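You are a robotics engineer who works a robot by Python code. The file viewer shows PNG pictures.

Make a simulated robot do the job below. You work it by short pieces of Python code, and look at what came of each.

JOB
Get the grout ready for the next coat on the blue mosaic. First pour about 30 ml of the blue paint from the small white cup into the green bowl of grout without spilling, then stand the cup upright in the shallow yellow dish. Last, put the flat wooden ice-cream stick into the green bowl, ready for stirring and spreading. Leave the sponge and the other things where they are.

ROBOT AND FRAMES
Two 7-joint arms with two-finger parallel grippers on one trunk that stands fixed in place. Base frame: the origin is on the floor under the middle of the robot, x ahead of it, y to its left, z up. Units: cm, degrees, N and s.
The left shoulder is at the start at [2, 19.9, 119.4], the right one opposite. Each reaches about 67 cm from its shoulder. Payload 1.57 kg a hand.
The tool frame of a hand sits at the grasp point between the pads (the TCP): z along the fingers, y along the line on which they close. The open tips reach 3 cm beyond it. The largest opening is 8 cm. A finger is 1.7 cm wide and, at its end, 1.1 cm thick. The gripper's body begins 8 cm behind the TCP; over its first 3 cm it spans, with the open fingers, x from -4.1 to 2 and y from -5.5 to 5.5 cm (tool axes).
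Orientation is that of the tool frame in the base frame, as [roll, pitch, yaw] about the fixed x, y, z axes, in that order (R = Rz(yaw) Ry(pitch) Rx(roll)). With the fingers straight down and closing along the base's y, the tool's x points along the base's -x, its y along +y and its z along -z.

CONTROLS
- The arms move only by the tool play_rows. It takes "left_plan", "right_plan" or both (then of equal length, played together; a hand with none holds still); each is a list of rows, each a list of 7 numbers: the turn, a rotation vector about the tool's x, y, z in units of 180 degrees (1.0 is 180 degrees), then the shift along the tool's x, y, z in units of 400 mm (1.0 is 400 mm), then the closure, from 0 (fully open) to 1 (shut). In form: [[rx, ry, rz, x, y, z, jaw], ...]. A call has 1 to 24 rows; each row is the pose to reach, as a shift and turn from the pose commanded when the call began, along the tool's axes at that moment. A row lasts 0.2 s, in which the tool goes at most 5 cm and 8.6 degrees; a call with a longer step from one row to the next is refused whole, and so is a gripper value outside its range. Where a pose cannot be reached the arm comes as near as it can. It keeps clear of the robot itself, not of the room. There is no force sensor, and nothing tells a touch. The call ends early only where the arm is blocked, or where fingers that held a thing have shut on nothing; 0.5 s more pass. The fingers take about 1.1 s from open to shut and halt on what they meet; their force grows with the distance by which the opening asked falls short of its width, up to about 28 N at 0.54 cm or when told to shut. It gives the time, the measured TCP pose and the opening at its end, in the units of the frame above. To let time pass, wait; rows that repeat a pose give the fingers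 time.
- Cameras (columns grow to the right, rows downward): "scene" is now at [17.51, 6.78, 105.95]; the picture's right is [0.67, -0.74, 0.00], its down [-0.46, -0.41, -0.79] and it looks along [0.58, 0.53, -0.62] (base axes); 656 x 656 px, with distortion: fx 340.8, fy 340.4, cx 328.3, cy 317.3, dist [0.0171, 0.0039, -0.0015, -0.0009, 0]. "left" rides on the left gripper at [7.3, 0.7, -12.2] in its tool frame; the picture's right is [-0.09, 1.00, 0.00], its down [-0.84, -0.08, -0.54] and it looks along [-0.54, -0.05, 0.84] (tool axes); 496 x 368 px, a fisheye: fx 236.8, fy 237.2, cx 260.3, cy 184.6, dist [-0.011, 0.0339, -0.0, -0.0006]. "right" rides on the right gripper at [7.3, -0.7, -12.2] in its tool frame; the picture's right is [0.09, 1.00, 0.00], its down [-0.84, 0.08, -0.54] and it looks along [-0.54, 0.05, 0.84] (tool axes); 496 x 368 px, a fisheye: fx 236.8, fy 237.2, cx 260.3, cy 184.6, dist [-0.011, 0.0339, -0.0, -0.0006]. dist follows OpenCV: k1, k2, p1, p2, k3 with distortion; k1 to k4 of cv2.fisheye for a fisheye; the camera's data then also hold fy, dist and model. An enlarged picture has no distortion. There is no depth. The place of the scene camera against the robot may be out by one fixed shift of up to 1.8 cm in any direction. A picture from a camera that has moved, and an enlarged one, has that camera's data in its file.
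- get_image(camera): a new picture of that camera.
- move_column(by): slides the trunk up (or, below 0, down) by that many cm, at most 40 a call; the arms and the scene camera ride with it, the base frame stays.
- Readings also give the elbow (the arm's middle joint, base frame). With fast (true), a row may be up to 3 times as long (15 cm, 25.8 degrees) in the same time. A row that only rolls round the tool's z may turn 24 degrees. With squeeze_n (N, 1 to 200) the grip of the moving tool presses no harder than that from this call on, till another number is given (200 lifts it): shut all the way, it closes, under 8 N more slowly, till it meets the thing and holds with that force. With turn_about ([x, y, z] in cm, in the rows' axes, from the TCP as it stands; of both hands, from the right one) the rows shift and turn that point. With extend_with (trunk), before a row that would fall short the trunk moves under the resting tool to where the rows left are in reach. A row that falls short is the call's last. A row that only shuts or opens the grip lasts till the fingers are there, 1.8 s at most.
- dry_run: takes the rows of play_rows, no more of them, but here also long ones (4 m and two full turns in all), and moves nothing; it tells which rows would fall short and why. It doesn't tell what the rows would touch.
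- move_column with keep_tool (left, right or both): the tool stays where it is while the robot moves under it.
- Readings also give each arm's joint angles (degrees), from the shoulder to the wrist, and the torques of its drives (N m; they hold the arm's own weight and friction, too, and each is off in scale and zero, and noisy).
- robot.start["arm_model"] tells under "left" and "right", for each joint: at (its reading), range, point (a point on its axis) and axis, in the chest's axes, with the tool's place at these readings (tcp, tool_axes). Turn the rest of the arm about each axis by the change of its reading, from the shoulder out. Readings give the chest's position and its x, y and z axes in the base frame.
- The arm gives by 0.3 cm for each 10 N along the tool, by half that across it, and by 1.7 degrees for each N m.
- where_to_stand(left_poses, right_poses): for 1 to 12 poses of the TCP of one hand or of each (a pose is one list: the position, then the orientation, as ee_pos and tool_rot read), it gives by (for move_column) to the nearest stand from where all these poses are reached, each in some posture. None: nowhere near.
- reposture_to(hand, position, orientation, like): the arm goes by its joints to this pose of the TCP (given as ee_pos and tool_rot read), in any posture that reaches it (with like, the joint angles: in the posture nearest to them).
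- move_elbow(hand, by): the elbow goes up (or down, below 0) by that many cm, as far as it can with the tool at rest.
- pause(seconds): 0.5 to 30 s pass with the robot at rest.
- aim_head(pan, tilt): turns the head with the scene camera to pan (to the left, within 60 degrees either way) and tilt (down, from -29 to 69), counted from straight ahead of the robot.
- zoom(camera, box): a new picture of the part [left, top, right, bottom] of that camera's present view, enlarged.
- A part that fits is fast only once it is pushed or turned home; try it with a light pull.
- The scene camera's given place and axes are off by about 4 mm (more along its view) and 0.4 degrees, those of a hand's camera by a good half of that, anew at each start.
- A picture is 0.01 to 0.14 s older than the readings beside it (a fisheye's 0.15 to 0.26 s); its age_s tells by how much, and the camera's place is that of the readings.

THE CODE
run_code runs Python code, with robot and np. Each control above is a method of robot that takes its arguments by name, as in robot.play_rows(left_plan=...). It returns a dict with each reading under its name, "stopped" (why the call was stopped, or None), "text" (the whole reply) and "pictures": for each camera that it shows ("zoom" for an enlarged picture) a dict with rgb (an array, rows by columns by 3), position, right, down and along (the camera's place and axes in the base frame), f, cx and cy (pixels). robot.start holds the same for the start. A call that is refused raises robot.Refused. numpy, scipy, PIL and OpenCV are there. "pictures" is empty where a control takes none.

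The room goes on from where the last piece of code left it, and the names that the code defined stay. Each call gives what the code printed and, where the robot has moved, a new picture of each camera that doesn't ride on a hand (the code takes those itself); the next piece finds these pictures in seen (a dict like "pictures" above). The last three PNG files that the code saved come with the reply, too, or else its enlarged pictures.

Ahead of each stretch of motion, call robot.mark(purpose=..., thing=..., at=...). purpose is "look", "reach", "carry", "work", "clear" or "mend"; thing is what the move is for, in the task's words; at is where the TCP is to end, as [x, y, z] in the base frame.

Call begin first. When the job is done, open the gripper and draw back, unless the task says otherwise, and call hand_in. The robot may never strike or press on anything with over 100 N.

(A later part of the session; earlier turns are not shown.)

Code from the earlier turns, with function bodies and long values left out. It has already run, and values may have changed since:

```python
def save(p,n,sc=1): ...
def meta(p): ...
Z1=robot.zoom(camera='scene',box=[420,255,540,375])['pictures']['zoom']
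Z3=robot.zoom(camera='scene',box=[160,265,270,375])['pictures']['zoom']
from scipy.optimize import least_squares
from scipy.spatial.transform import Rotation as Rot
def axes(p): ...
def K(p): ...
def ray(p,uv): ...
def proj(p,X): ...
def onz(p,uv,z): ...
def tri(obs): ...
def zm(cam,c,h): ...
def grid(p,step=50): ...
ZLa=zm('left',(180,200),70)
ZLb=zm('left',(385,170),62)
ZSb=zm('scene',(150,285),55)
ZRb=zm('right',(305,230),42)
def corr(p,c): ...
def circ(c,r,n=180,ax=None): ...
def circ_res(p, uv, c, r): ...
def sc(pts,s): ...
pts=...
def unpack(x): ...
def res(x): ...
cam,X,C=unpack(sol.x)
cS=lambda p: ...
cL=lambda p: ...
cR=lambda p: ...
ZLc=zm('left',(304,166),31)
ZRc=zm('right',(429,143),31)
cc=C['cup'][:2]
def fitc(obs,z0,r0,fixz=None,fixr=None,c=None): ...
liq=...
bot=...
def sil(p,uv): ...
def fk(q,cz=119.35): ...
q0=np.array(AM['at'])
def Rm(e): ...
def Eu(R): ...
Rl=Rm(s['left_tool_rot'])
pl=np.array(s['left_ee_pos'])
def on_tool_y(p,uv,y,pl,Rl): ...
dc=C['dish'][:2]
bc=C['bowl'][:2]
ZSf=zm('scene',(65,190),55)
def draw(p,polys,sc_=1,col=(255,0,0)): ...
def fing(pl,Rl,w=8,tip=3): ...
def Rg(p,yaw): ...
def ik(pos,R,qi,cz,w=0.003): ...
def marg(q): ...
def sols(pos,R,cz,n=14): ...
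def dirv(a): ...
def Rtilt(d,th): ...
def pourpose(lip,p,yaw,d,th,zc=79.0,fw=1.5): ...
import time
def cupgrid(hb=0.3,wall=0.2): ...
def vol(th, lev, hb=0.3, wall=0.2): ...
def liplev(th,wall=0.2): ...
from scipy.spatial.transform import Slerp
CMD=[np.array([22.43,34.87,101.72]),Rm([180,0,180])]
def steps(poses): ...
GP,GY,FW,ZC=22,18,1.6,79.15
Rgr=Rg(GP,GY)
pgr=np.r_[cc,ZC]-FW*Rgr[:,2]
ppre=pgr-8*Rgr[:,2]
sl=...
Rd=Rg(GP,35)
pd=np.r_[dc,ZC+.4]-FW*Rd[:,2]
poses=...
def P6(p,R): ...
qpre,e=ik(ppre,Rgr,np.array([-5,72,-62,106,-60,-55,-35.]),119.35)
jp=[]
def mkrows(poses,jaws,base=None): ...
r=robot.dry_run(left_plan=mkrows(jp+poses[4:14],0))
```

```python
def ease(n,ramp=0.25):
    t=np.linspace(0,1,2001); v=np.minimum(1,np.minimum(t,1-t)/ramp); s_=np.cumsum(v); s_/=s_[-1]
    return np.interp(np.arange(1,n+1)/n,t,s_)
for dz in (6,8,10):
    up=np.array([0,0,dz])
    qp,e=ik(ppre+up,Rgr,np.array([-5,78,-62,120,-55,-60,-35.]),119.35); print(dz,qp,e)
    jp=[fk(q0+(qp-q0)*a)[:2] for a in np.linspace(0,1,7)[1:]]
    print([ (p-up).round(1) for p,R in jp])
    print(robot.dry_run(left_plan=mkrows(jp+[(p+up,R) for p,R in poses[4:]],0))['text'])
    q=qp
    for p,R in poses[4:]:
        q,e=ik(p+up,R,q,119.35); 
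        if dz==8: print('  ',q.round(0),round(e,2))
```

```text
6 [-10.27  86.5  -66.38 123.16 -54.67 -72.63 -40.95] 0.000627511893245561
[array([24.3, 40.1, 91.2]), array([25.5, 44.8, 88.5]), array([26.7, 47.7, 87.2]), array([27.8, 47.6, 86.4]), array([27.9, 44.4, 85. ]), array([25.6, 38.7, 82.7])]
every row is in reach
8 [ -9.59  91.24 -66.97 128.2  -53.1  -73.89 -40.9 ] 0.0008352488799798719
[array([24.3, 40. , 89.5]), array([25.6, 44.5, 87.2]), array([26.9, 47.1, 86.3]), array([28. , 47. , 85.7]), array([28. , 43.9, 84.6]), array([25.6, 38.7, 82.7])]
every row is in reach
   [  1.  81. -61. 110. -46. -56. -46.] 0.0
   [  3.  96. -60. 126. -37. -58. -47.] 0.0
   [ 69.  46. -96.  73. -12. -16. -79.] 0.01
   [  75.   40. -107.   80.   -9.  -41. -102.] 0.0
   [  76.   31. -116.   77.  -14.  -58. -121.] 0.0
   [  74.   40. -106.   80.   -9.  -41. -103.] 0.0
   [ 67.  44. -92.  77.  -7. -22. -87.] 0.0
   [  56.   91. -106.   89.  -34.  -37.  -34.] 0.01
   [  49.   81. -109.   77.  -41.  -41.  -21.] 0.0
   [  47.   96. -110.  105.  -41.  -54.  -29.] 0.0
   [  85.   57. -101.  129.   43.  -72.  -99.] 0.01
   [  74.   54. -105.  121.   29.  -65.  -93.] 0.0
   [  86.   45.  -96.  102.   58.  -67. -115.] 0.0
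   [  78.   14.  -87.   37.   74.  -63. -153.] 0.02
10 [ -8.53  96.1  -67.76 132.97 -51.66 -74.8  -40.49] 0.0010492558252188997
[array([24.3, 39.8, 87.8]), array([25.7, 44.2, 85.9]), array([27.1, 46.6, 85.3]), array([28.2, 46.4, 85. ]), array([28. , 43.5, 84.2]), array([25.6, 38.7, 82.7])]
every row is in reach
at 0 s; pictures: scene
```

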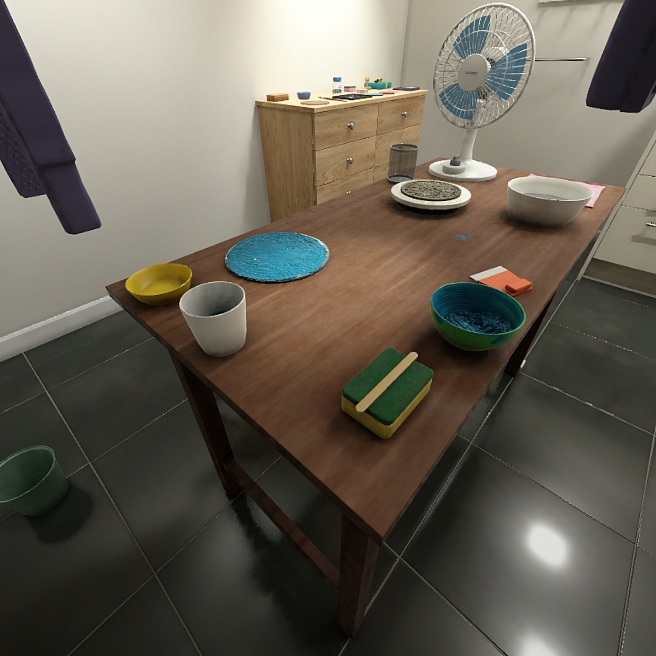

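```python
def gpts(w=8):
    P=[]
    for sg in(-1,1):
        for z in np.arange(-8,3.01,0.5):
            th=np.interp(z,[-8,-0.3,0,3],[2.4,1.7,1.2,1.1]); hw=np.interp(z,[-8,3],[1.3,.85])
            for x in(-hw,0,hw):
                for y in(0,th/2,th): P.append([x,sg*(w/2+y),z])
    for z in(-8,-11,-15,-21):
        for x in(-4.5,0,2 if z>-11 else 4.5):
            for y in(-5.5,0,5.5):P.append([x,y,z])
    for x in (5,10):
        for y in (-2.5,3):
            for z in (-11,-15): P.append([x,y,z])
    return np.array(P)
def cupdist(P,c=None,z0=74.9):
    c=cc if c is None else c
    r=np.linalg.norm(P[:,:2]-c,axis=1); h=P[:,2]-z0
    dr=r-np.interp(h,[0,1.3,7.55],[2.88,3.27,4.06]); dh=h-7.55
    return np.where(dh>0,np.hypot(np.maximum(dr,0),dh),dr)
dz=7; up=np.array([0,0,dz])
def approach(st,cz):
    qp,e=ik(ppre,Rgr,np.array([-5,78,-62,120,-55,-60,-35.]),cz)
    out=[]
    for a in ease(24,0.13):
        p,R,_=fk(q0+(qp-q0)*a,cz); ln=st+(ppre-st)*a
        out.append((ln+(p-ln)*np.array([0.4,0.8,0.0]),R))
    out[-1]=(ppre,Rgr); return out
ap=approach(CMD[0]-up,119.35-dz)
print([cupdist(gpts()@R.T+p).min().round(1) for p,R in ap]); apu=[(p+up,R) for p,R in ap]
print(steps(apu).max(0)); print(robot.dry_run(left_plan=mkrows(apu,0))['text'])
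q=q0
for p,R in apu[2::3]:
    q,e=ik(p,R,q,119.35);print(q.round(0),round(e,2))
```

```text
[np.float64(11.4), np.float64(11.2), np.float64(10.8), np.float64(10.3), np.float64(9.8), np.float64(8.8), np.float64(8.0), np.float64(7.4), np.float64(7.1), np.float64(7.0), np.float64(7.1), np.float64(7.2), np.float64(7.2), np.float64(6.3), np.float64(5.3), np.float64(4.3), np.float64(3.4), np.float64(2.5), np.float64(1.6), np.float64(0.7), np.float64(0.8), np.float64(1.8), np.float64(2.7), np.float64(3.0)]
[1.4  9.23]
every row is in reach
[ -19.   81.   30.  128.   83. -107.   28.] 0.0
[ -25.   84.   26.  131.   66. -105.   19.] 0.0
[ -33.   85.   20.  134.   44. -102.    9.] 0.0
[-43.  88.  12. 135.  22. -97.   1.] 0.0
[-58.  99.   5. 134.   1. -93.   0.] 0.0
[-66.  97.  -0. 131. -23. -88. -15.] 0.52
[-56.  83. -13. 127. -47. -74. -40.] 0.01
[-59.  86. -16. 126. -55. -71. -43.] 0.0
at 0 s; pictures: scene
```

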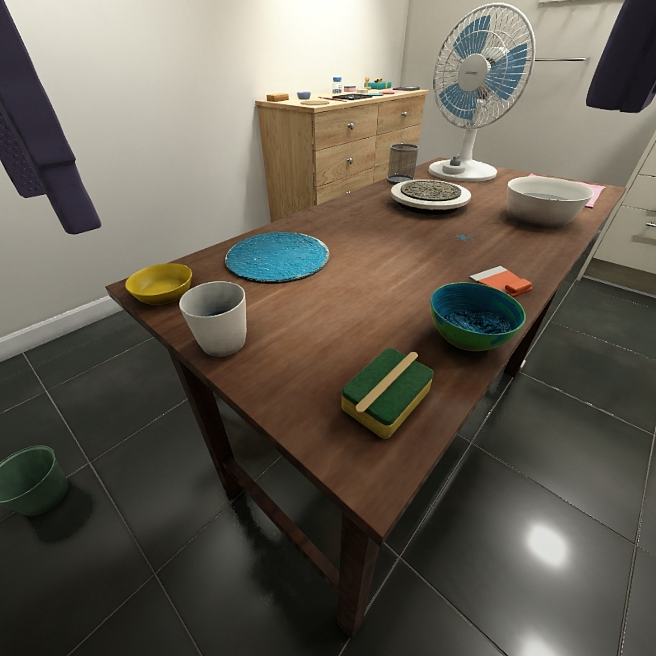

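```python
def approach(st,cz):
    qp,e=ik(ppre,Rgr,np.array([-5,78,-62,120,-55,-60,-35.]),cz)
    A=np.linspace(0,1,101); Rs=[fk(q0+(qp-q0)*a,cz)[1] for a in A]
    L=np.r_[0,np.cumsum([Rot.from_matrix(a.T@b).magnitude() for a,b in zip(Rs,Rs[1:])])]
    out=[]
    for u in ease(24,0.14):
        a=np.interp(u,L/L[-1],A)
        p,R,_=fk(q0+(qp-q0)*a,cz); ln=st+(ppre-st)*a
        b=np.sin(np.pi*a**2)
        out.append((ln+(p-ln)*np.array([0.5,1.0,0.0])+b*np.array([-0.3,0,1.3]),R))
    out[-1]=(ppre,Rgr); return out
ap=approach(CMD[0]-up,119.35-dz)
print(np.array([cupdist(gpts()@R.T+p).min().round(1) for p,R in ap])); apu=[(p+up,R) for p,R in ap]
print(steps(apu).max(0)); print(robot.dry_run(left_plan=mkrows(apu,0))['text'])
print(robot.dry_run(left_plan=mkrows(apu[2::3]+[(p+up,R) for p,R in poses[4:]],0))['text'])
```

```text
[11.4 11.  10.5  9.8  8.6  7.8  7.5  7.5  7.7  8.1  8.4  8.7  8.2  7.2  6.2  5.1  4.   3.1  2.1  1.   1.   1.9  2.7  3. ]
[2.06 8.16]
every row is in reach
every row is in reach
at 0 s; pictures: scene
```

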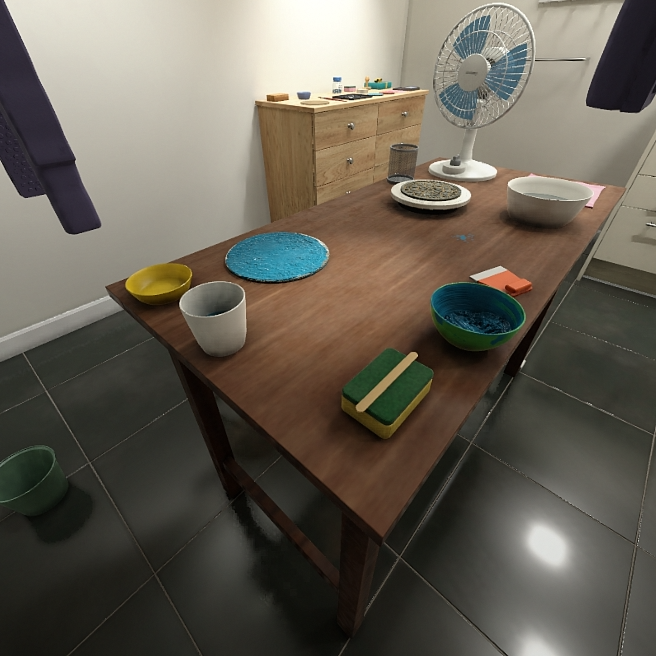

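```python
ppre=pgr-9.5*Rgr[:,2]
ap=approach(CMD[0]-up,119.35-dz); cl=min(cupdist(gpts()@R.T+p).min() for p,R in ap); apu=[(p+up,R) for p,R in ap]
t=robot.dry_run(left_plan=mkrows(apu,0))['text']; print(cl,steps(apu).max(0),t)
assert cl>1.9 and t.startswith('every') and steps(apu)[:,1].max()<8.55
LOG=[]
def show(r):
    global LAST; LAST=r
    print('stopped',r['stopped'],'t',r['t'],'pos',r['left_ee_pos'],'rot',r['left_tool_rot'],'w',r['left_gripper_width'],'q',r['left_joint angles'],'tq',r['left_joint torques'],'chest',r['chest position'])
    print('  cmd',CMD[0],'dpos',np.array(r['left_ee_pos'])-CMD[0],'drot',np.degrees(Rot.from_matrix(Rm(r['left_tool_rot'])@CMD[1].T).as_rotvec()))
    LOG.append((r,CMD[0].copy(),CMD[1].copy()))
def play(poses,jaws,**kw):
    r=robot.play_rows(left_plan=mkrows(poses,jaws),**kw)
    CMD[0],CMD[1]=np.array(poses[-1][0],float),poses[-1][1]
    if r['stopped']: print(r['text'])
    show(r); return r
robot.mark(purpose='reach',thing='small white cup',at=[float(v) for v in pgr])
r=robot.move_column(by=-7); CMD[0]=CMD[0]-up; show(r)
S1=robot.get_image(camera='scene')['pictures']['scene']
R1=robot.get_image(camera='right')['pictures']['right']; L1=robot.get_image(camera='left')['pictures']['left']
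t=robot.dry_run(left_plan=mkrows(ap,0))['text']; print(t)
if t.startswith('every'):
    r=play(ap,0); print(r['text'])
    L2=robot.get_image(camera='left')['pictures']['left']; save(L2,'L2',2)
```

```text
1.8143634429318158 [2.   8.16] every row is in reach
Traceback (most recent call last):
  File "code20", line 5, in <module>
    assert cl>1.9 and t.startswith('every') and steps(apu)[:,1].max()<8.55
           ^^^^^^^^^^^^^^^^^^^^^^^^^^^^^^^^^^^^^^^^^^^^^^^^^^^^^^^^^^^^^^^
AssertionError
at 0 s; pictures: scene
```

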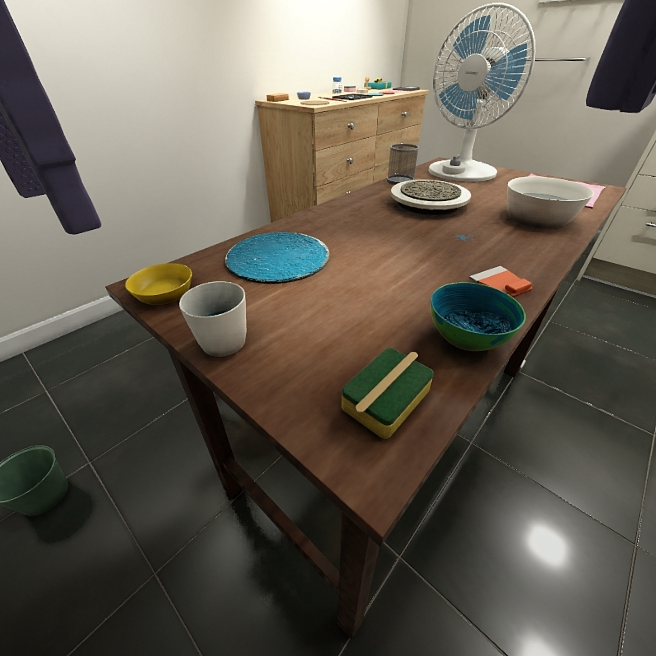

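```python
ap=approach(CMD[0]-up,119.35-dz)
ap=[(p+np.sin(np.pi*u**3)*np.array([-0.7,0.3,0]),R) for (p,R),u in zip(ap,ease(24,0.14))]
cl=min(cupdist(gpts()@R.T+p).min() for p,R in ap); apu=[(p+up,R) for p,R in ap]
t=robot.dry_run(left_plan=mkrows(apu,0))['text']; print(cl,steps(apu).max(0),t)
assert cl>1.9 and t.startswith('every') and steps(apu)[:,1].max()<8.55
LOG=[]
def show(r):
    global LAST; LAST=r
    print('stopped',r['stopped'],'t',r['t'],'pos',r['left_ee_pos'],'rot',r['left_tool_rot'],'w',r['left_gripper_width'],'q',r['left_joint angles'],'tq',r['left_joint torques'],'chest',r['chest position'])
    print('  cmd',CMD[0],'dpos',np.array(r['left_ee_pos'])-CMD[0],'drot',np.degrees(Rot.from_matrix(Rm(r['left_tool_rot'])@CMD[1].T).as_rotvec()))
    LOG.append((r,CMD[0].copy(),CMD[1].copy()))
def play(poses,jaws,**kw):
    r=robot.play_rows(left_plan=mkrows(poses,jaws),**kw)
    CMD[0],CMD[1]=np.array(poses[-1][0],float),poses[-1][1]
    if r['stopped']: print(r['text'])
    show(r); return r
robot.mark(purpose='reach',thing='small white cup',at=[float(v) for v in pgr])
r=robot.move_column(by=-7); CMD[0]=CMD[0]-up; show(r)
t=robot.dry_run(left_plan=mkrows(ap,0))['text']; print(t)
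if t.startswith('every'):
    r=play(ap,0); print(r['text'])
    L2=robot.get_image(camera='left')['pictures']['left']; save(L2,'L2',2)
```

```text
2.064461337981414 [2.   8.16] every row is in reach
stopped None t 1.5 pos [22.47, 34.85, 94.63] rot [180.0, -0.1, 180.0] w 7.99 q [-17.2, 79.6, 32.7, 126.2, 90.7, -108.1, 31.8] tq [3.25, 6.12, 3.93, 0.48, -0.07, 0.01, -0.06] chest [0.12, 0.09, 112.37]
  cmd [22.43 34.87 94.72] dpos [ 0.04 -0.02 -0.09] drot [ 0.   0.1 -0. ]
every row is in reach
stopped None t 6.6 pos [24.13, 38.25, 83.27] rot [-179.8, -67.8, 17.9] w 7.99 q [-64.7, 39.5, 15.8, 128.4, -54.0, -30.0, -78.7] tq [-1.54, 3.13, 3.18, 3.68, -0.34, -0.11, -0.04] chest [0.12, 0.08, 112.42]
  cmd [24.27 38.23 83.31] dpos [-0.14  0.02 -0.04] drot [0.01 0.21 0.09]
t: 6.6
left_ee_pos: [24.13, 38.25, 83.27]
left_tool_rot: [-179.8, -67.8, 17.9]
left_gripper_width: 7.99
left_joint angles: [-64.7, 39.5, 15.8, 128.4, -54.0, -30.0, -78.7]
left_joint torques: [-1.54, 3.13, 3.18, 3.68, -0.34, -0.11, -0.04]
left_elbow: [-13.22, 35.72, 102.37]
right_ee_pos: [29.36, 3.54, 101.86]
right_tool_rot: [-180.0, 0.1, 179.9]
right_gripper_width: 8.0
right_joint angles: [92.2, -1.8, -67.3, 85.0, -89.7, 112.8, -92.7]
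right_joint torques: [8.75, -0.51, 3.64, -0.21, 0.17, -0.06, 0.13]
right_elbow: [25.81, -16.79, 114.3]
left joints allow a turn about the tool's z of: [100.0, -280.0]
trunk travel left (down, up): [-49.9, 74.1]
chest position: [0.12, 0.08, 112.42]
chest axes: [[1.0, 0.0, 0.0], [0.0, 1.0, -0.0001], [0.0, 0.0001, 1.0]]
head pan, tilt: [42.0, 38.2]
at 7 s; pictures: scene, L2.png
```

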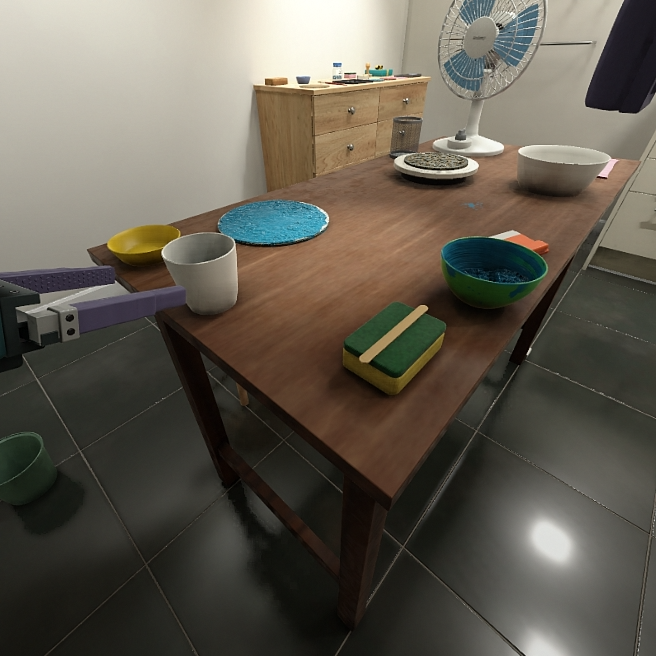

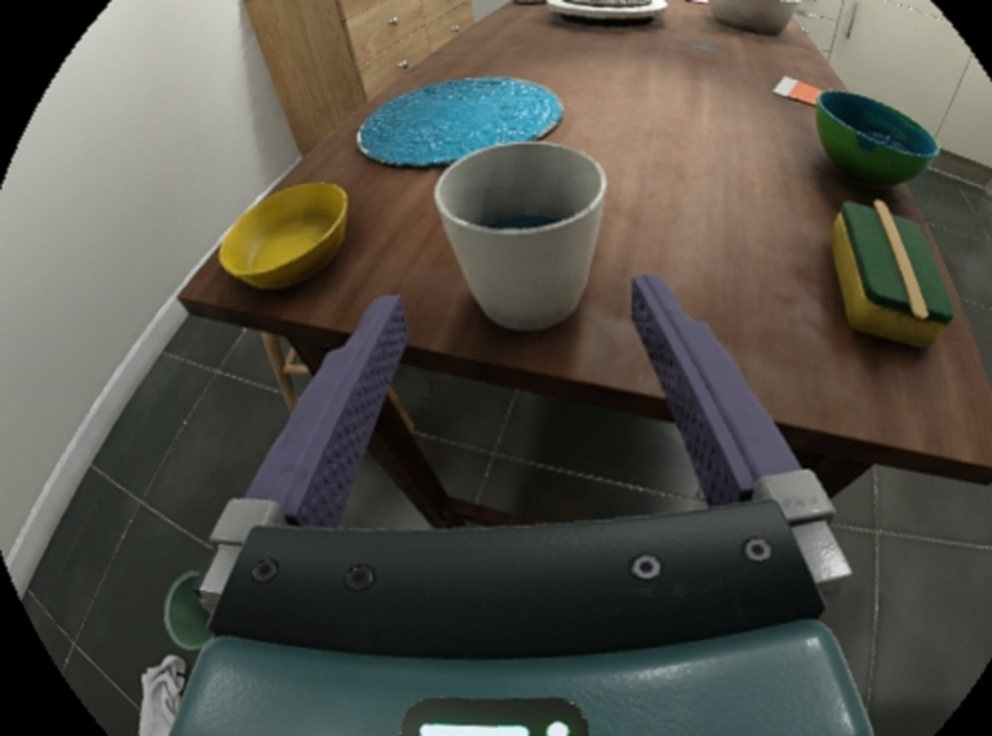

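```python
S1=seen['scene']
Z2c=zm('left',(260,117),52); Z2d=zm('left',(132,125),48); Z2s=robot.zoom(camera='left',box=[360,36,496,176])['pictures']['zoom']
def cupmodel(c,z0=74.9): return [circ(np.r_[c,z0+7.57],4.0),circ(np.r_[c,z0],2.88),circ(np.r_[c,z0+1.3],3.27),circ(np.r_[c,77.97],3.32)]
save(draw(cL(Z2c),cupmodel(cc),2.5),'a'); save(Z2d,'b',2); save(Z2s,'c',2.5)
```

```text
at 7 s; pictures: a.png, b.png, c.png
```

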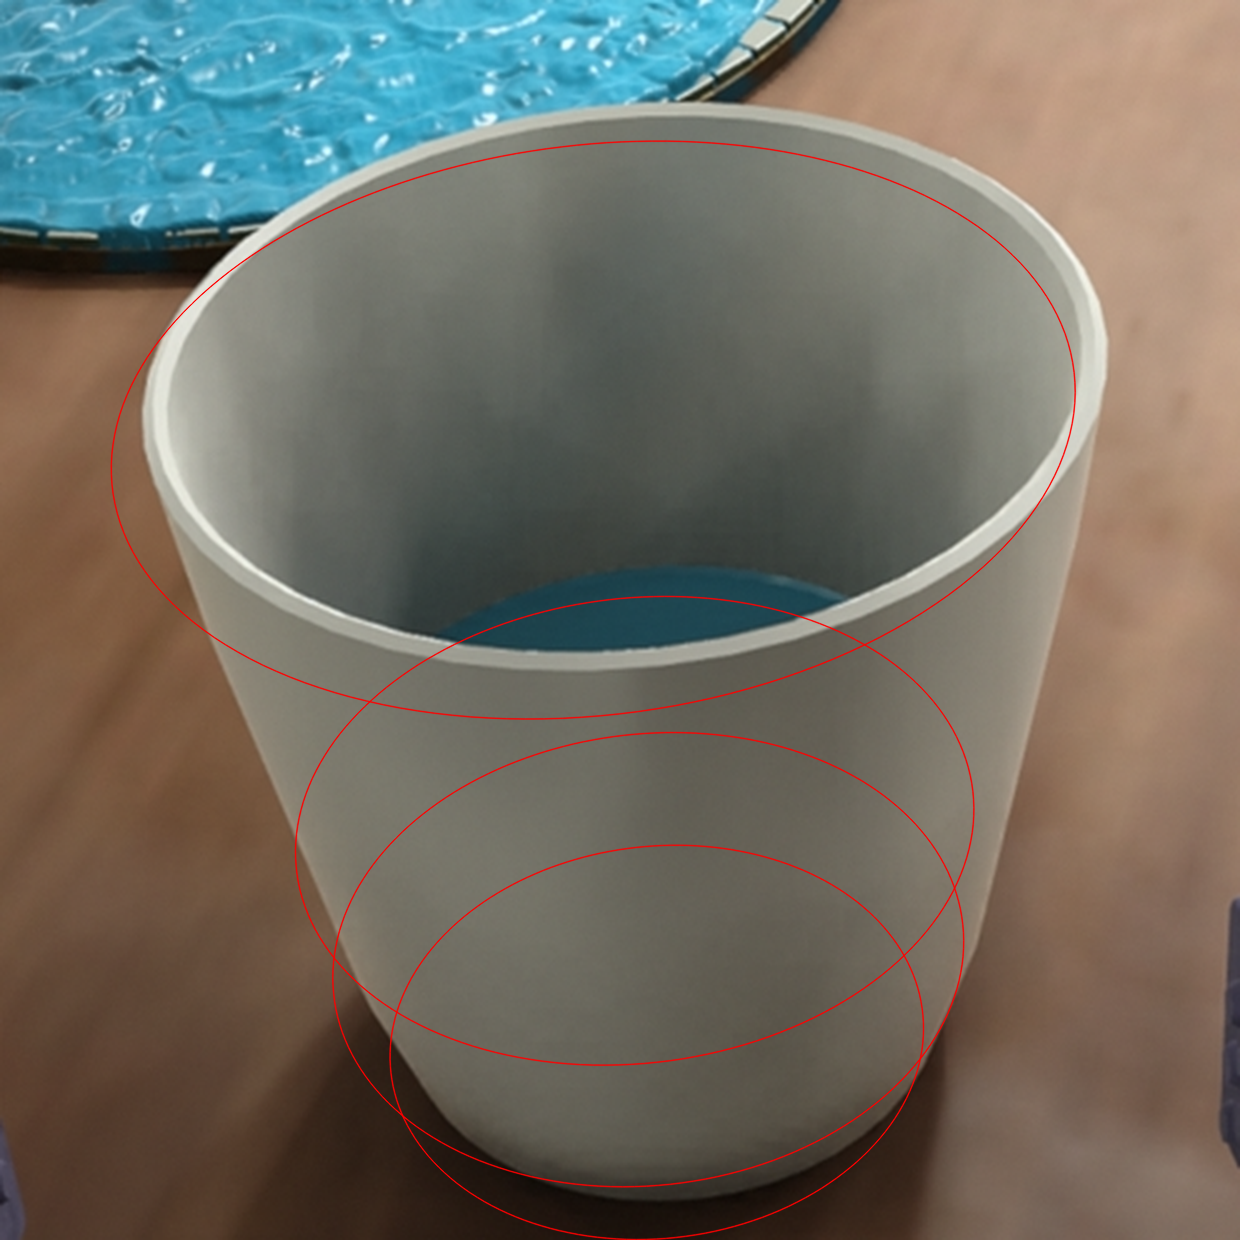

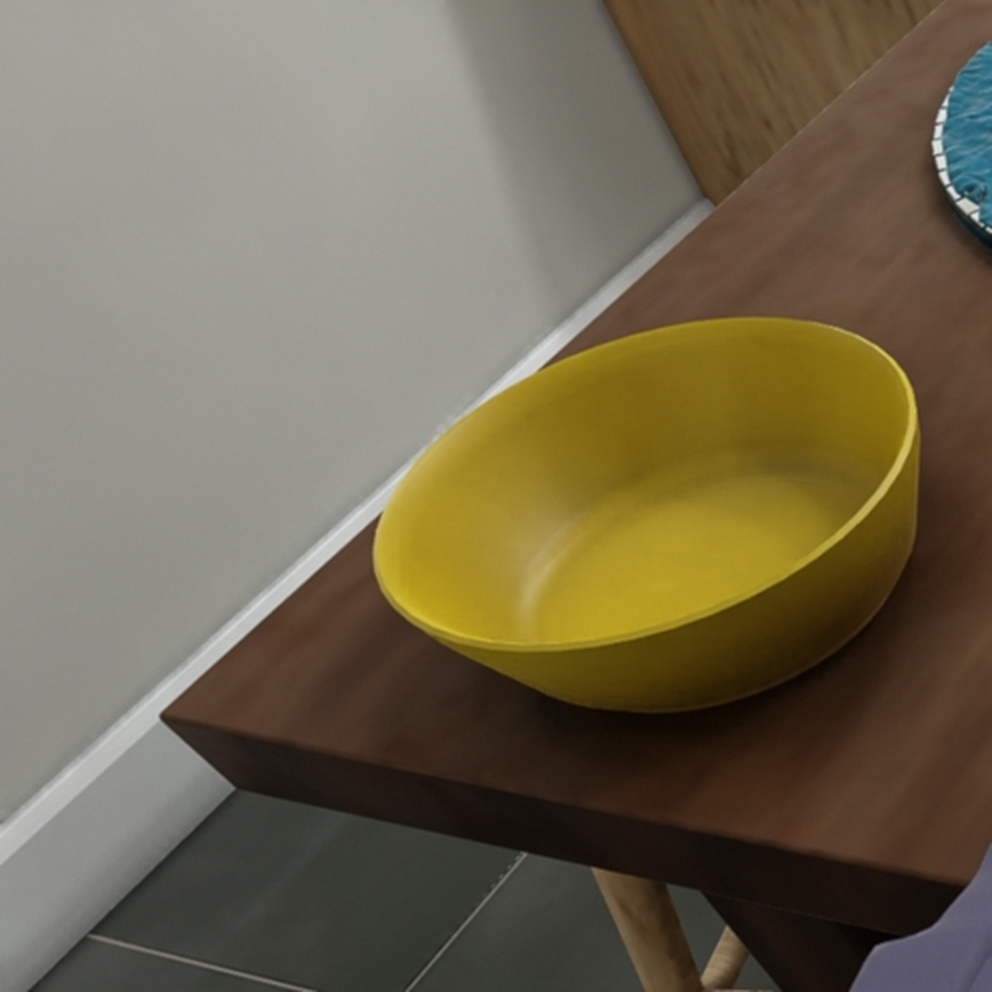

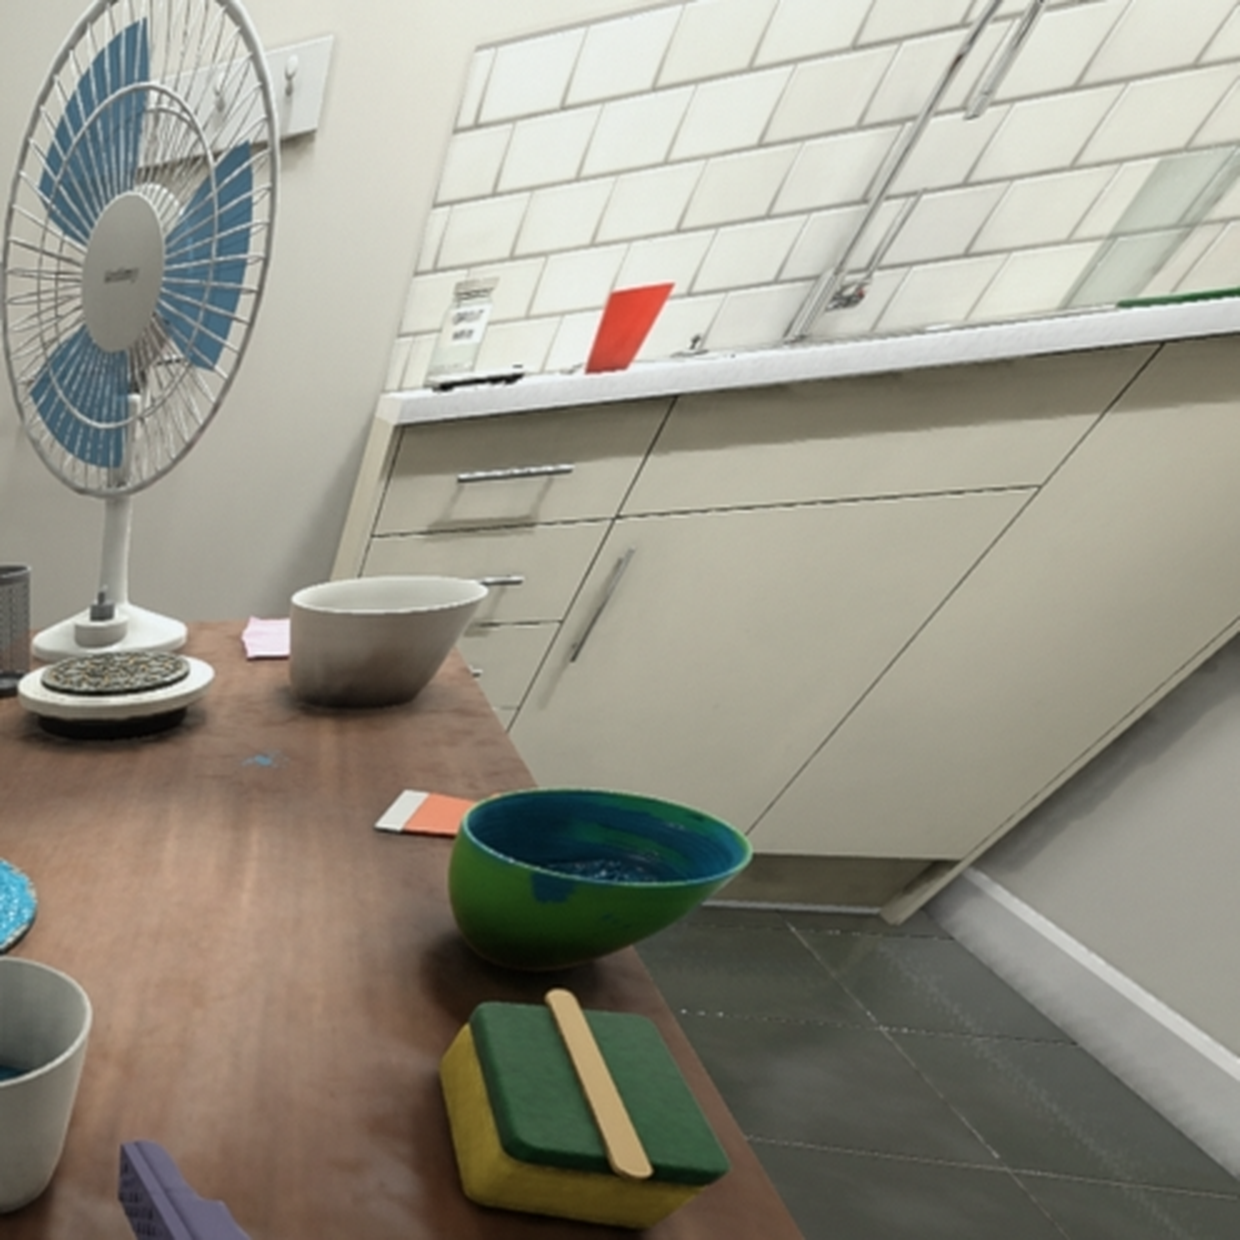

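```python
Z2f=zm('left',(258,190),78); Z1f=zm('scene',(165,280),80); Z1s=zm('scene',(395,347),55)
save(Z2f,'a',2.5); save(Z1f,'b',2); save(Z1s,'c',2)
```

```text
at 7 s; pictures: a.png, b.png, c.png
```

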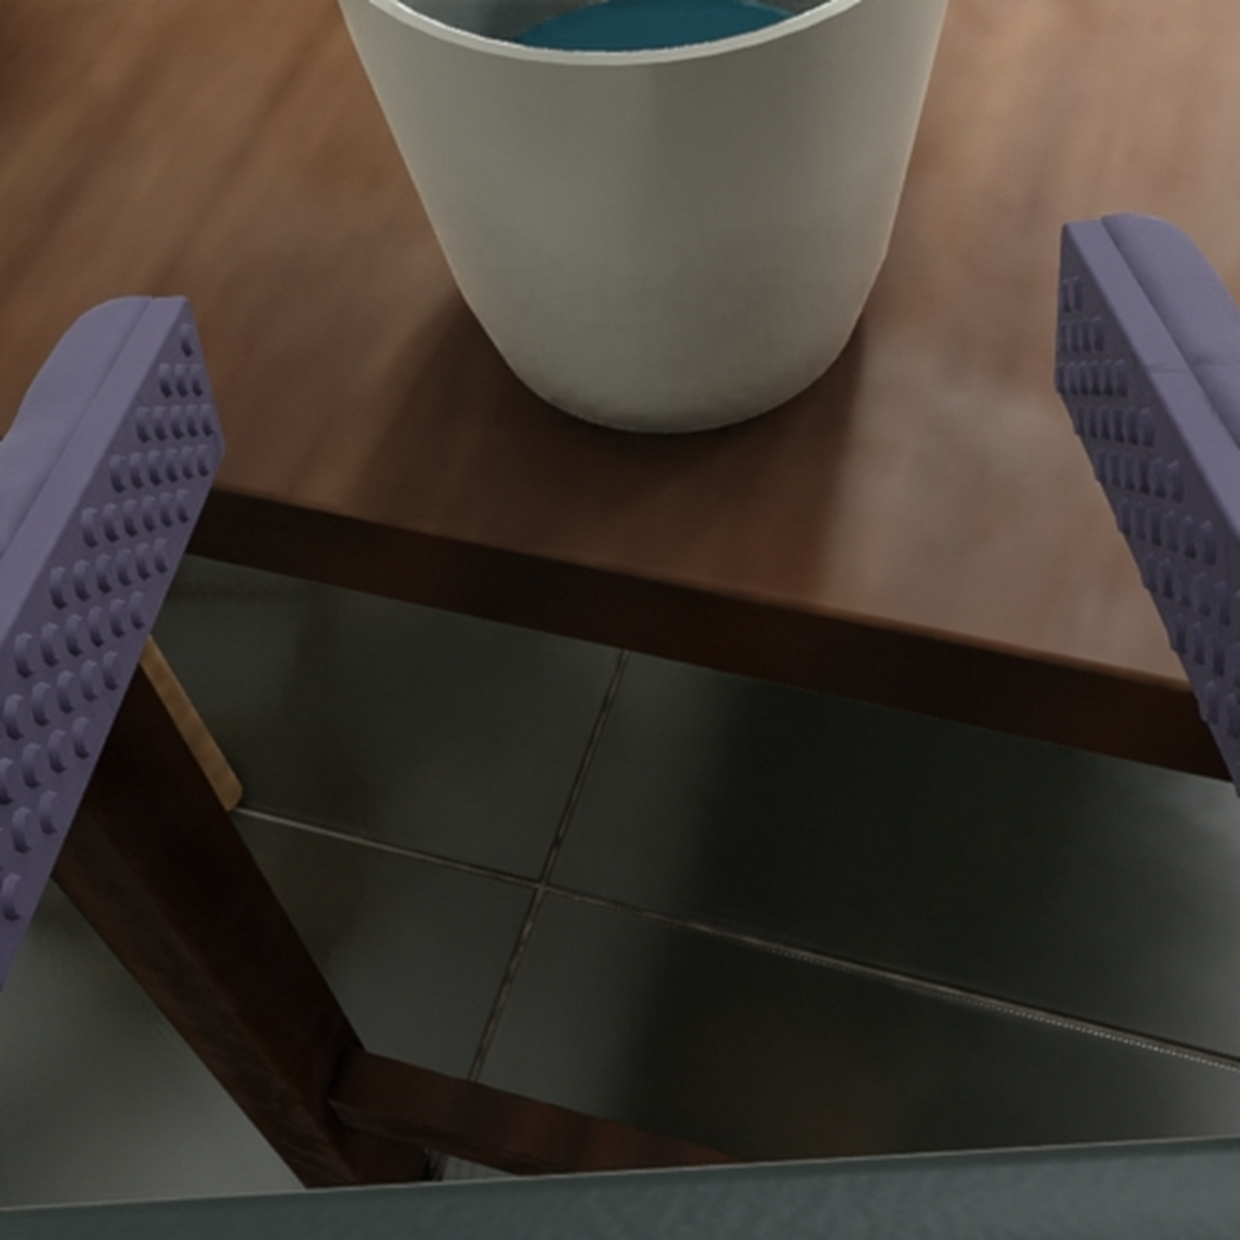

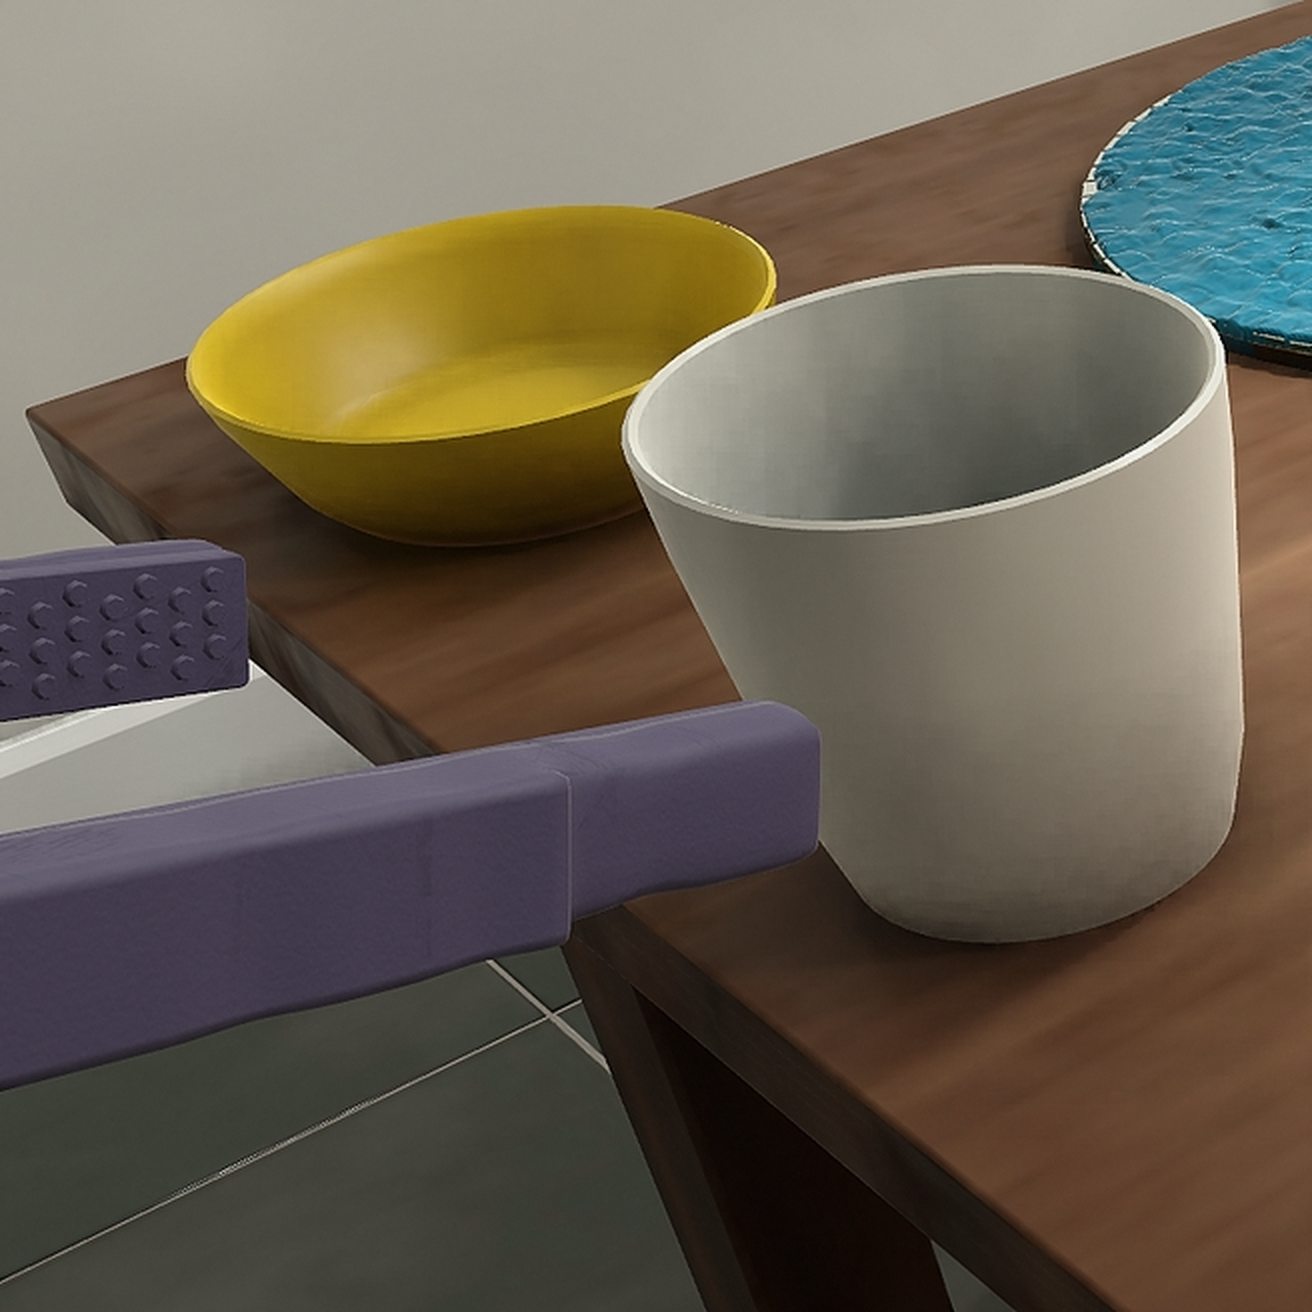

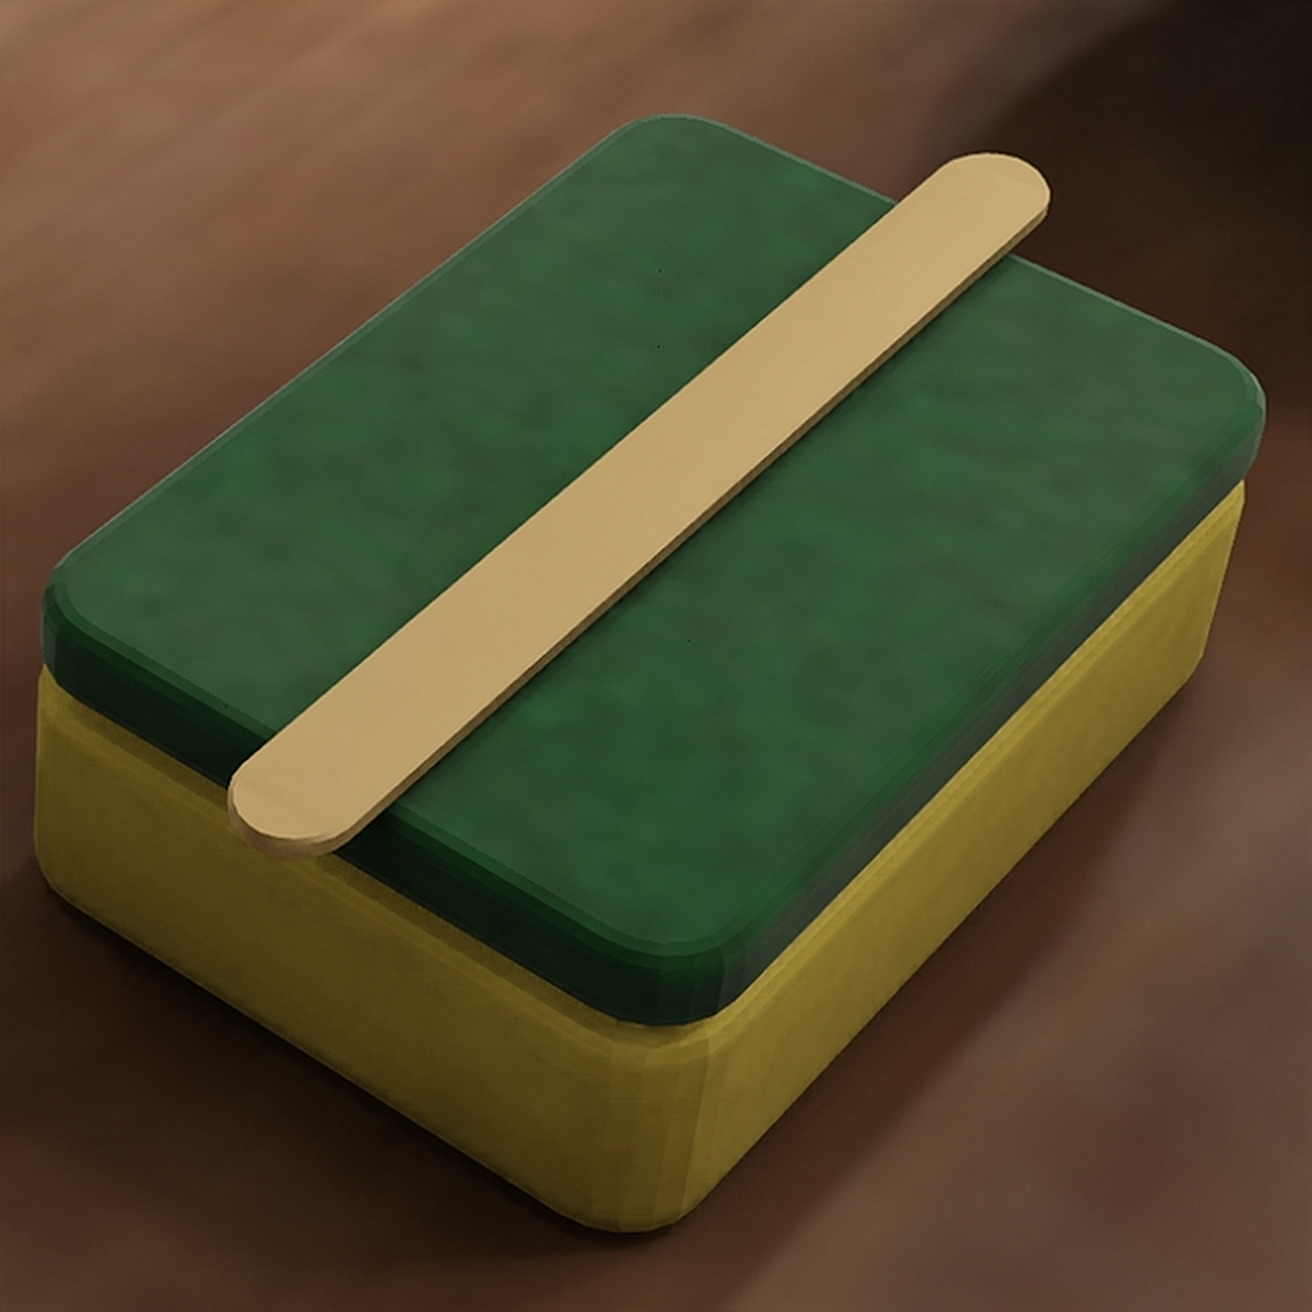

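```python
ST={'S0':'S','S1':'S','L0':'L','L2':'L','R0':'R'}
TOOL={'L0':(pl,Rl),'L2':(np.array(LAST['left_ee_pos']),Rm(LAST['left_tool_rot']))}
PT={k:[(c+'0',p,uv) for c,p,uv in v] for k,v in pts.items()}
PT['cl']+=[('L2',Z2d,sc((159,716),2)),('S1',Z1f,sc((25,410),2))]
PT['sn']+=[('L2',Z2s,sc((636,1176),2.5)),('S1',Z1s,sc((248,826),2))]
PT['sf']+=[('L2',Z2s,sc((557,989),2.5)),('S1',Z1s,sc((1029,162),2))]
PT['p2']+=[('L2',Z2s,sc((375,826),2.5))]; PT['p1']+=[('L2',Z2s,sc((405,790),2.5))]
CI={'cup_rim':[('S0',Z3,sc([(228,470),(720,193),(1008,355),(520,627)],2)),('L0',ZLc,sc([(200,820),(650,1197),(760,345)],2.5)),('R0',ZRc,sc([(395,820),(550,945),(951,600),(800,477)],2.5)),
               ('L2',Z2c,sc([(143,420),(680,101),(1107,345),(570,670)],2.5)),('S1',Z1f,sc([(622,437),(1005,264),(1226,360),(835,531)],2))],
 'cup_in':[('S0',Z3,sc([(249,460),(720,204),(995,355),(520,613),(345,320),(900,497)],2)),('L0',ZLc,sc([(227,820),(650,1176),(760,369),(400,490)],2.5)),('R0',ZRc,sc([(411,820),(550,931),(934,600),(800,488)],2.5)),
               ('L2',Z2c,sc([(167,415),(680,116),(1081,350),(570,651)],2.5)),('S1',Z1f,sc([(640,437),(1005,273),(1213,360),(835,520)],2))],
 'cup_bot':[('S0',Z3,bot[0][1]),('L0',ZLc,bot[1][1]),('R0',ZRc,bot[2][1]),('L2',Z2c,sc([(470,1138),(560,1186),(655,1201),(780,1177),(880,1110)],2.5)),('S1',Z1f,sc([(890,921),(1000,943),(1120,920),(1200,872)],2))],
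 'cup_liq':[('S0',Z3,liq[0][1]),('L0',ZLc,liq[1][1]),('R0',ZRc,liq[2][1]),('L2',Z2c,sc([(440,630),(540,584),(680,565),(780,575),(845,598)],2.5))],
 'dish_rim':[('S0',ZSb,sc([(272,495),(859,395),(670,297),(450,586),(480,329),(800,319)],1.5)),('L0',ZLb,sc([(656,380),(425,582),(540,283)],2)),('L2',Z2d,sc([(373,555),(760,317),(919,425),(540,651),(540,371)],2)),('S1',Z1f,sc([(187,375),(590,205),(776,280),(350,443)],2))],
 'dish_bot':[('S0',ZSb,sc([(410,641),(480,664),(560,671),(650,657),(740,621)],1.5)),('L2',Z2d,sc([(560,700),(640,713),(760,691),(860,630)],2)),('S1',Z1f,sc([(350,526),(460,547),(600,527)],2))],
 'bowl_rim':[('S0',Z1,[(61,250),(220,149),(576,335),(390,438),(400,177),(520,246)]),('R0',ZRb,sc([(205,385),(755,340),(450,570),(510,160)],2)),('L0',ZLa,sc([(497,855),(635,772)],2)),('L2',Z2s,sc([(459,830),(560,788),(753,851),(660,886)],2.5))]}
TP=[('L2',Z2f,sc((187,296),2.5),'L2',1,-1),('L2',Z2f,sc((226,447),2.5),'L2',-1,-1),('L2',Z2f,sc((1063,223),2.5),'L2',1,1),('L2',Z2f,sc((1056,387),2.5),'L2',-1,1),
    ('S1',Z1f,sc((244,555),2),'L2',1,-1),('S1',Z1f,sc((249,686),2),'L2',-1,-1),('S0',ZSf,sc((142,571),1.5),'L0',1,1)]
V={'S':cam['S'],'L':cam['L'],'R':cam['R'],'tip':np.array([.8,4.05,3.0]),'cup':cc,'dish':dc,'bowl':bc,
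   'cup_rim':[82.5,4],'cup_in':[82.5,3.8],'cup_bot':[74.9,2.9],'cup_liq':[78,3.3],'dish_rim':[77.7,5],'dish_bot':[75,4],'bowl_rim':[80.7,5.8]}
V.update({k:X[k] for k in PT}); V={k:np.array(v,float) for k,v in V.items()}
def stcam(V,st,p):
    q=corr(p,V[ST[st]]); n=V['n'+st]; D=Rot.from_rotvec(np.radians(n[:3])).as_matrix()
    o=TOOL[st][0] if st in TOOL else q['position']
    q['position']=o+D@(q['position']-o)+n[3:]
    for k in('right','down','along'): q[k]=D@q[k]
    return q
def sttool(V,st):
    n=V['n'+st]; return TOOL[st][0]+n[3:],Rot.from_rotvec(np.radians(n[:3])).as_matrix()@TOOL[st][1]
EXTRA=[]
def resid(V):
    r={}
    def pr(q,X_,uv,s_=0.8):
        d=X_-q['position']; d=d/np.linalg.norm(d); return 1000*np.cross(d,ray(q,uv)[0])/s_
    for k,v in PT.items(): r[k]=np.concatenate([pr(stcam(V,st,p),V[k],uv,1.0) for st,p,uv in v])
    for k,v in CI.items(): r[k]=np.concatenate([circ_res(stcam(V,st,p),uv,np.r_[V[k.split('_')[0]],V[k][0]],V[k][1])/1.0 for st,p,uv in v])
    o=[]
    for st,p,uv,ts,sx,sy in TP:
        tp,tR=sttool(V,ts); o.append(pr(stcam(V,st,p),tp+tR@(V['tip']*[sx,sy,1]),uv,1.0))
    r['tp']=np.concatenate(o)
    r['prior']=np.r_[V['S'][:3]/0.3,V['S'][3:]/1.0,V['L'][:3]/.2,V['L'][3:]/.2,V['R'][:3]/.2,V['R'][3:]/.2,(V['tip']-[.83,4.05,3.0])/[.05,.06,.04],(V['cn'][2]-V['cl'][2])/0.05,V['f1'][2]/0.2,(V['p1'][2]-V['p2'][2])/0.05,(V['sn'][2]-V['sf'][2])/0.03]
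    r['noise']=np.concatenate([V['n'+st]/[.08,.08,.08,.06,.06,.06] for st in ST])
    for i,f in enumerate(EXTRA): r['e%d'%i]=f(V)
    return r
def bundle(verbose=True):
    global V
    for st in ST: V.setdefault('n'+st,np.zeros(6))
    ks=list(V); ix=np.cumsum([0]+[len(V[k]) for k in ks])
    un=lambda x:{k:x[ix[i]:ix[i+1]] for i,k in enumerate(ks)}
    s_=least_squares(lambda x:np.concatenate(list(resid(un(x)).values())),np.concatenate([V[k] for k in ks]),loss='soft_l1',max_nfev=15)
    V=un(s_.x); sd=un(np.sqrt(np.diag(np.linalg.pinv(s_.jac.T@s_.jac))))
    if verbose:
        for k in ks: print(k,V[k],'+-',sd[k])
        print({k:(round(float(np.sqrt(np.mean(v**2))),2),round(float(abs(v).max()),1)) for k,v in resid(V).items()})
t0=time.time();bundle();print(time.time()-t0)
```

```text
S [-0.18  0.19 -0.16  0.33 -0.93 -0.79] +- [0.12 0.16 0.13 0.13 0.1  0.14]
L [-0.22  0.05  0.4   0.03  0.27  0.08] +- [0.11 0.14 0.13 0.05 0.05 0.09]
R [-0.    0.3  -0.05 -0.06  0.17  0.02] +- [0.12 0.16 0.15 0.15 0.15 0.15]
tip [0.83 4.11 3.04] +- [0.01 0.02 0.06]
cup [34.27 41.35] +- [0.09 0.08]
dish [34.85 59.33] +- [0.12 0.17]
bowl [57.54 16.44] +- [0.2  0.14]
cup_rim [82.48  4.02] +- [0.09 0.02]
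cup_in [82.47  3.8 ] +- [0.09 0.02]
cup_bot [74.94  2.89] +- [0.12 0.04]
cup_liq [77.92  3.34] +- [0.11 0.04]
dish_rim [77.77  5.03] +- [0.13 0.03]
dish_bot [75.21  3.93] +- [0.15 0.08]
bowl_rim [80.67  5.82] +- [0.13 0.04]
cn [28.99 10.77 74.92] +- [0.11 0.12 0.15]
cl [28.97 68.72 74.92] +- [0.13 0.22 0.15]
sn [35.49 18.78 78.37] +- [0.11 0.1  0.11]
sf [46.95 18.74 78.36] +- [0.15 0.12 0.11]
p1 [80.62 20.44 75.37] +- [0.32 0.2  0.16]
p2 [73.27 23.07 75.37] +- [0.28 0.18 0.16]
p3 [79.77 18.78 75.49] +- [0.55 0.23 0.33]
f1 [54.59 14.61 -0.  ] +- [0.2  0.24 0.2 ]
nS0 [ 0.01 -0.03  0.01  0.01  0.01 -0.01] +- [0.06 0.07 0.07 0.05 0.05 0.05]
nS1 [ 0.01  0.03 -0.01 -0.01 -0.01  0.01] +- [0.07 0.08 0.07 0.05 0.05 0.05]
nL0 [ 0.02  0.01 -0.16 -0.05 -0.03 -0.06] +- [0.08 0.08 0.19 0.06 0.06 0.08]
nL2 [-0.5  -0.1   0.57  0.03  0.04  0.05] +- [0.19 0.13 0.22 0.06 0.06 0.07]
nR0 [-0.02 -0.   -0.02  0.01 -0.    0.  ] +- [0.08 0.08 0.08 0.06 0.06 0.06]
{'cn': (0.2, 0.4), 'cl': (0.36, 0.8), 'sn': (0.45, 1.0), 'sf': (0.35, 0.6), 'p1': (0.15, 0.2), 'p2': (0.07, 0.1), 'p3': (0.02, 0.0), 'f1': (0.19, 0.3), 'cup_rim': (0.42, 0.9), 'cup_in': (0.55, 1.4), 'cup_bot': (0.57, 2.3), 'cup_liq': (0.46, 1.3), 'dish_rim': (0.46, 1.2), 'dish_bot': (0.92, 1.8), 'bowl_rim': (0.96, 2.9), 'tp': (1.14, 3.4), 'prior': (0.78, 2.0), 'noise': (1.82, 7.1)}
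7.315009355545044
at 7 s; pictures: none, as the robot has not moved
```

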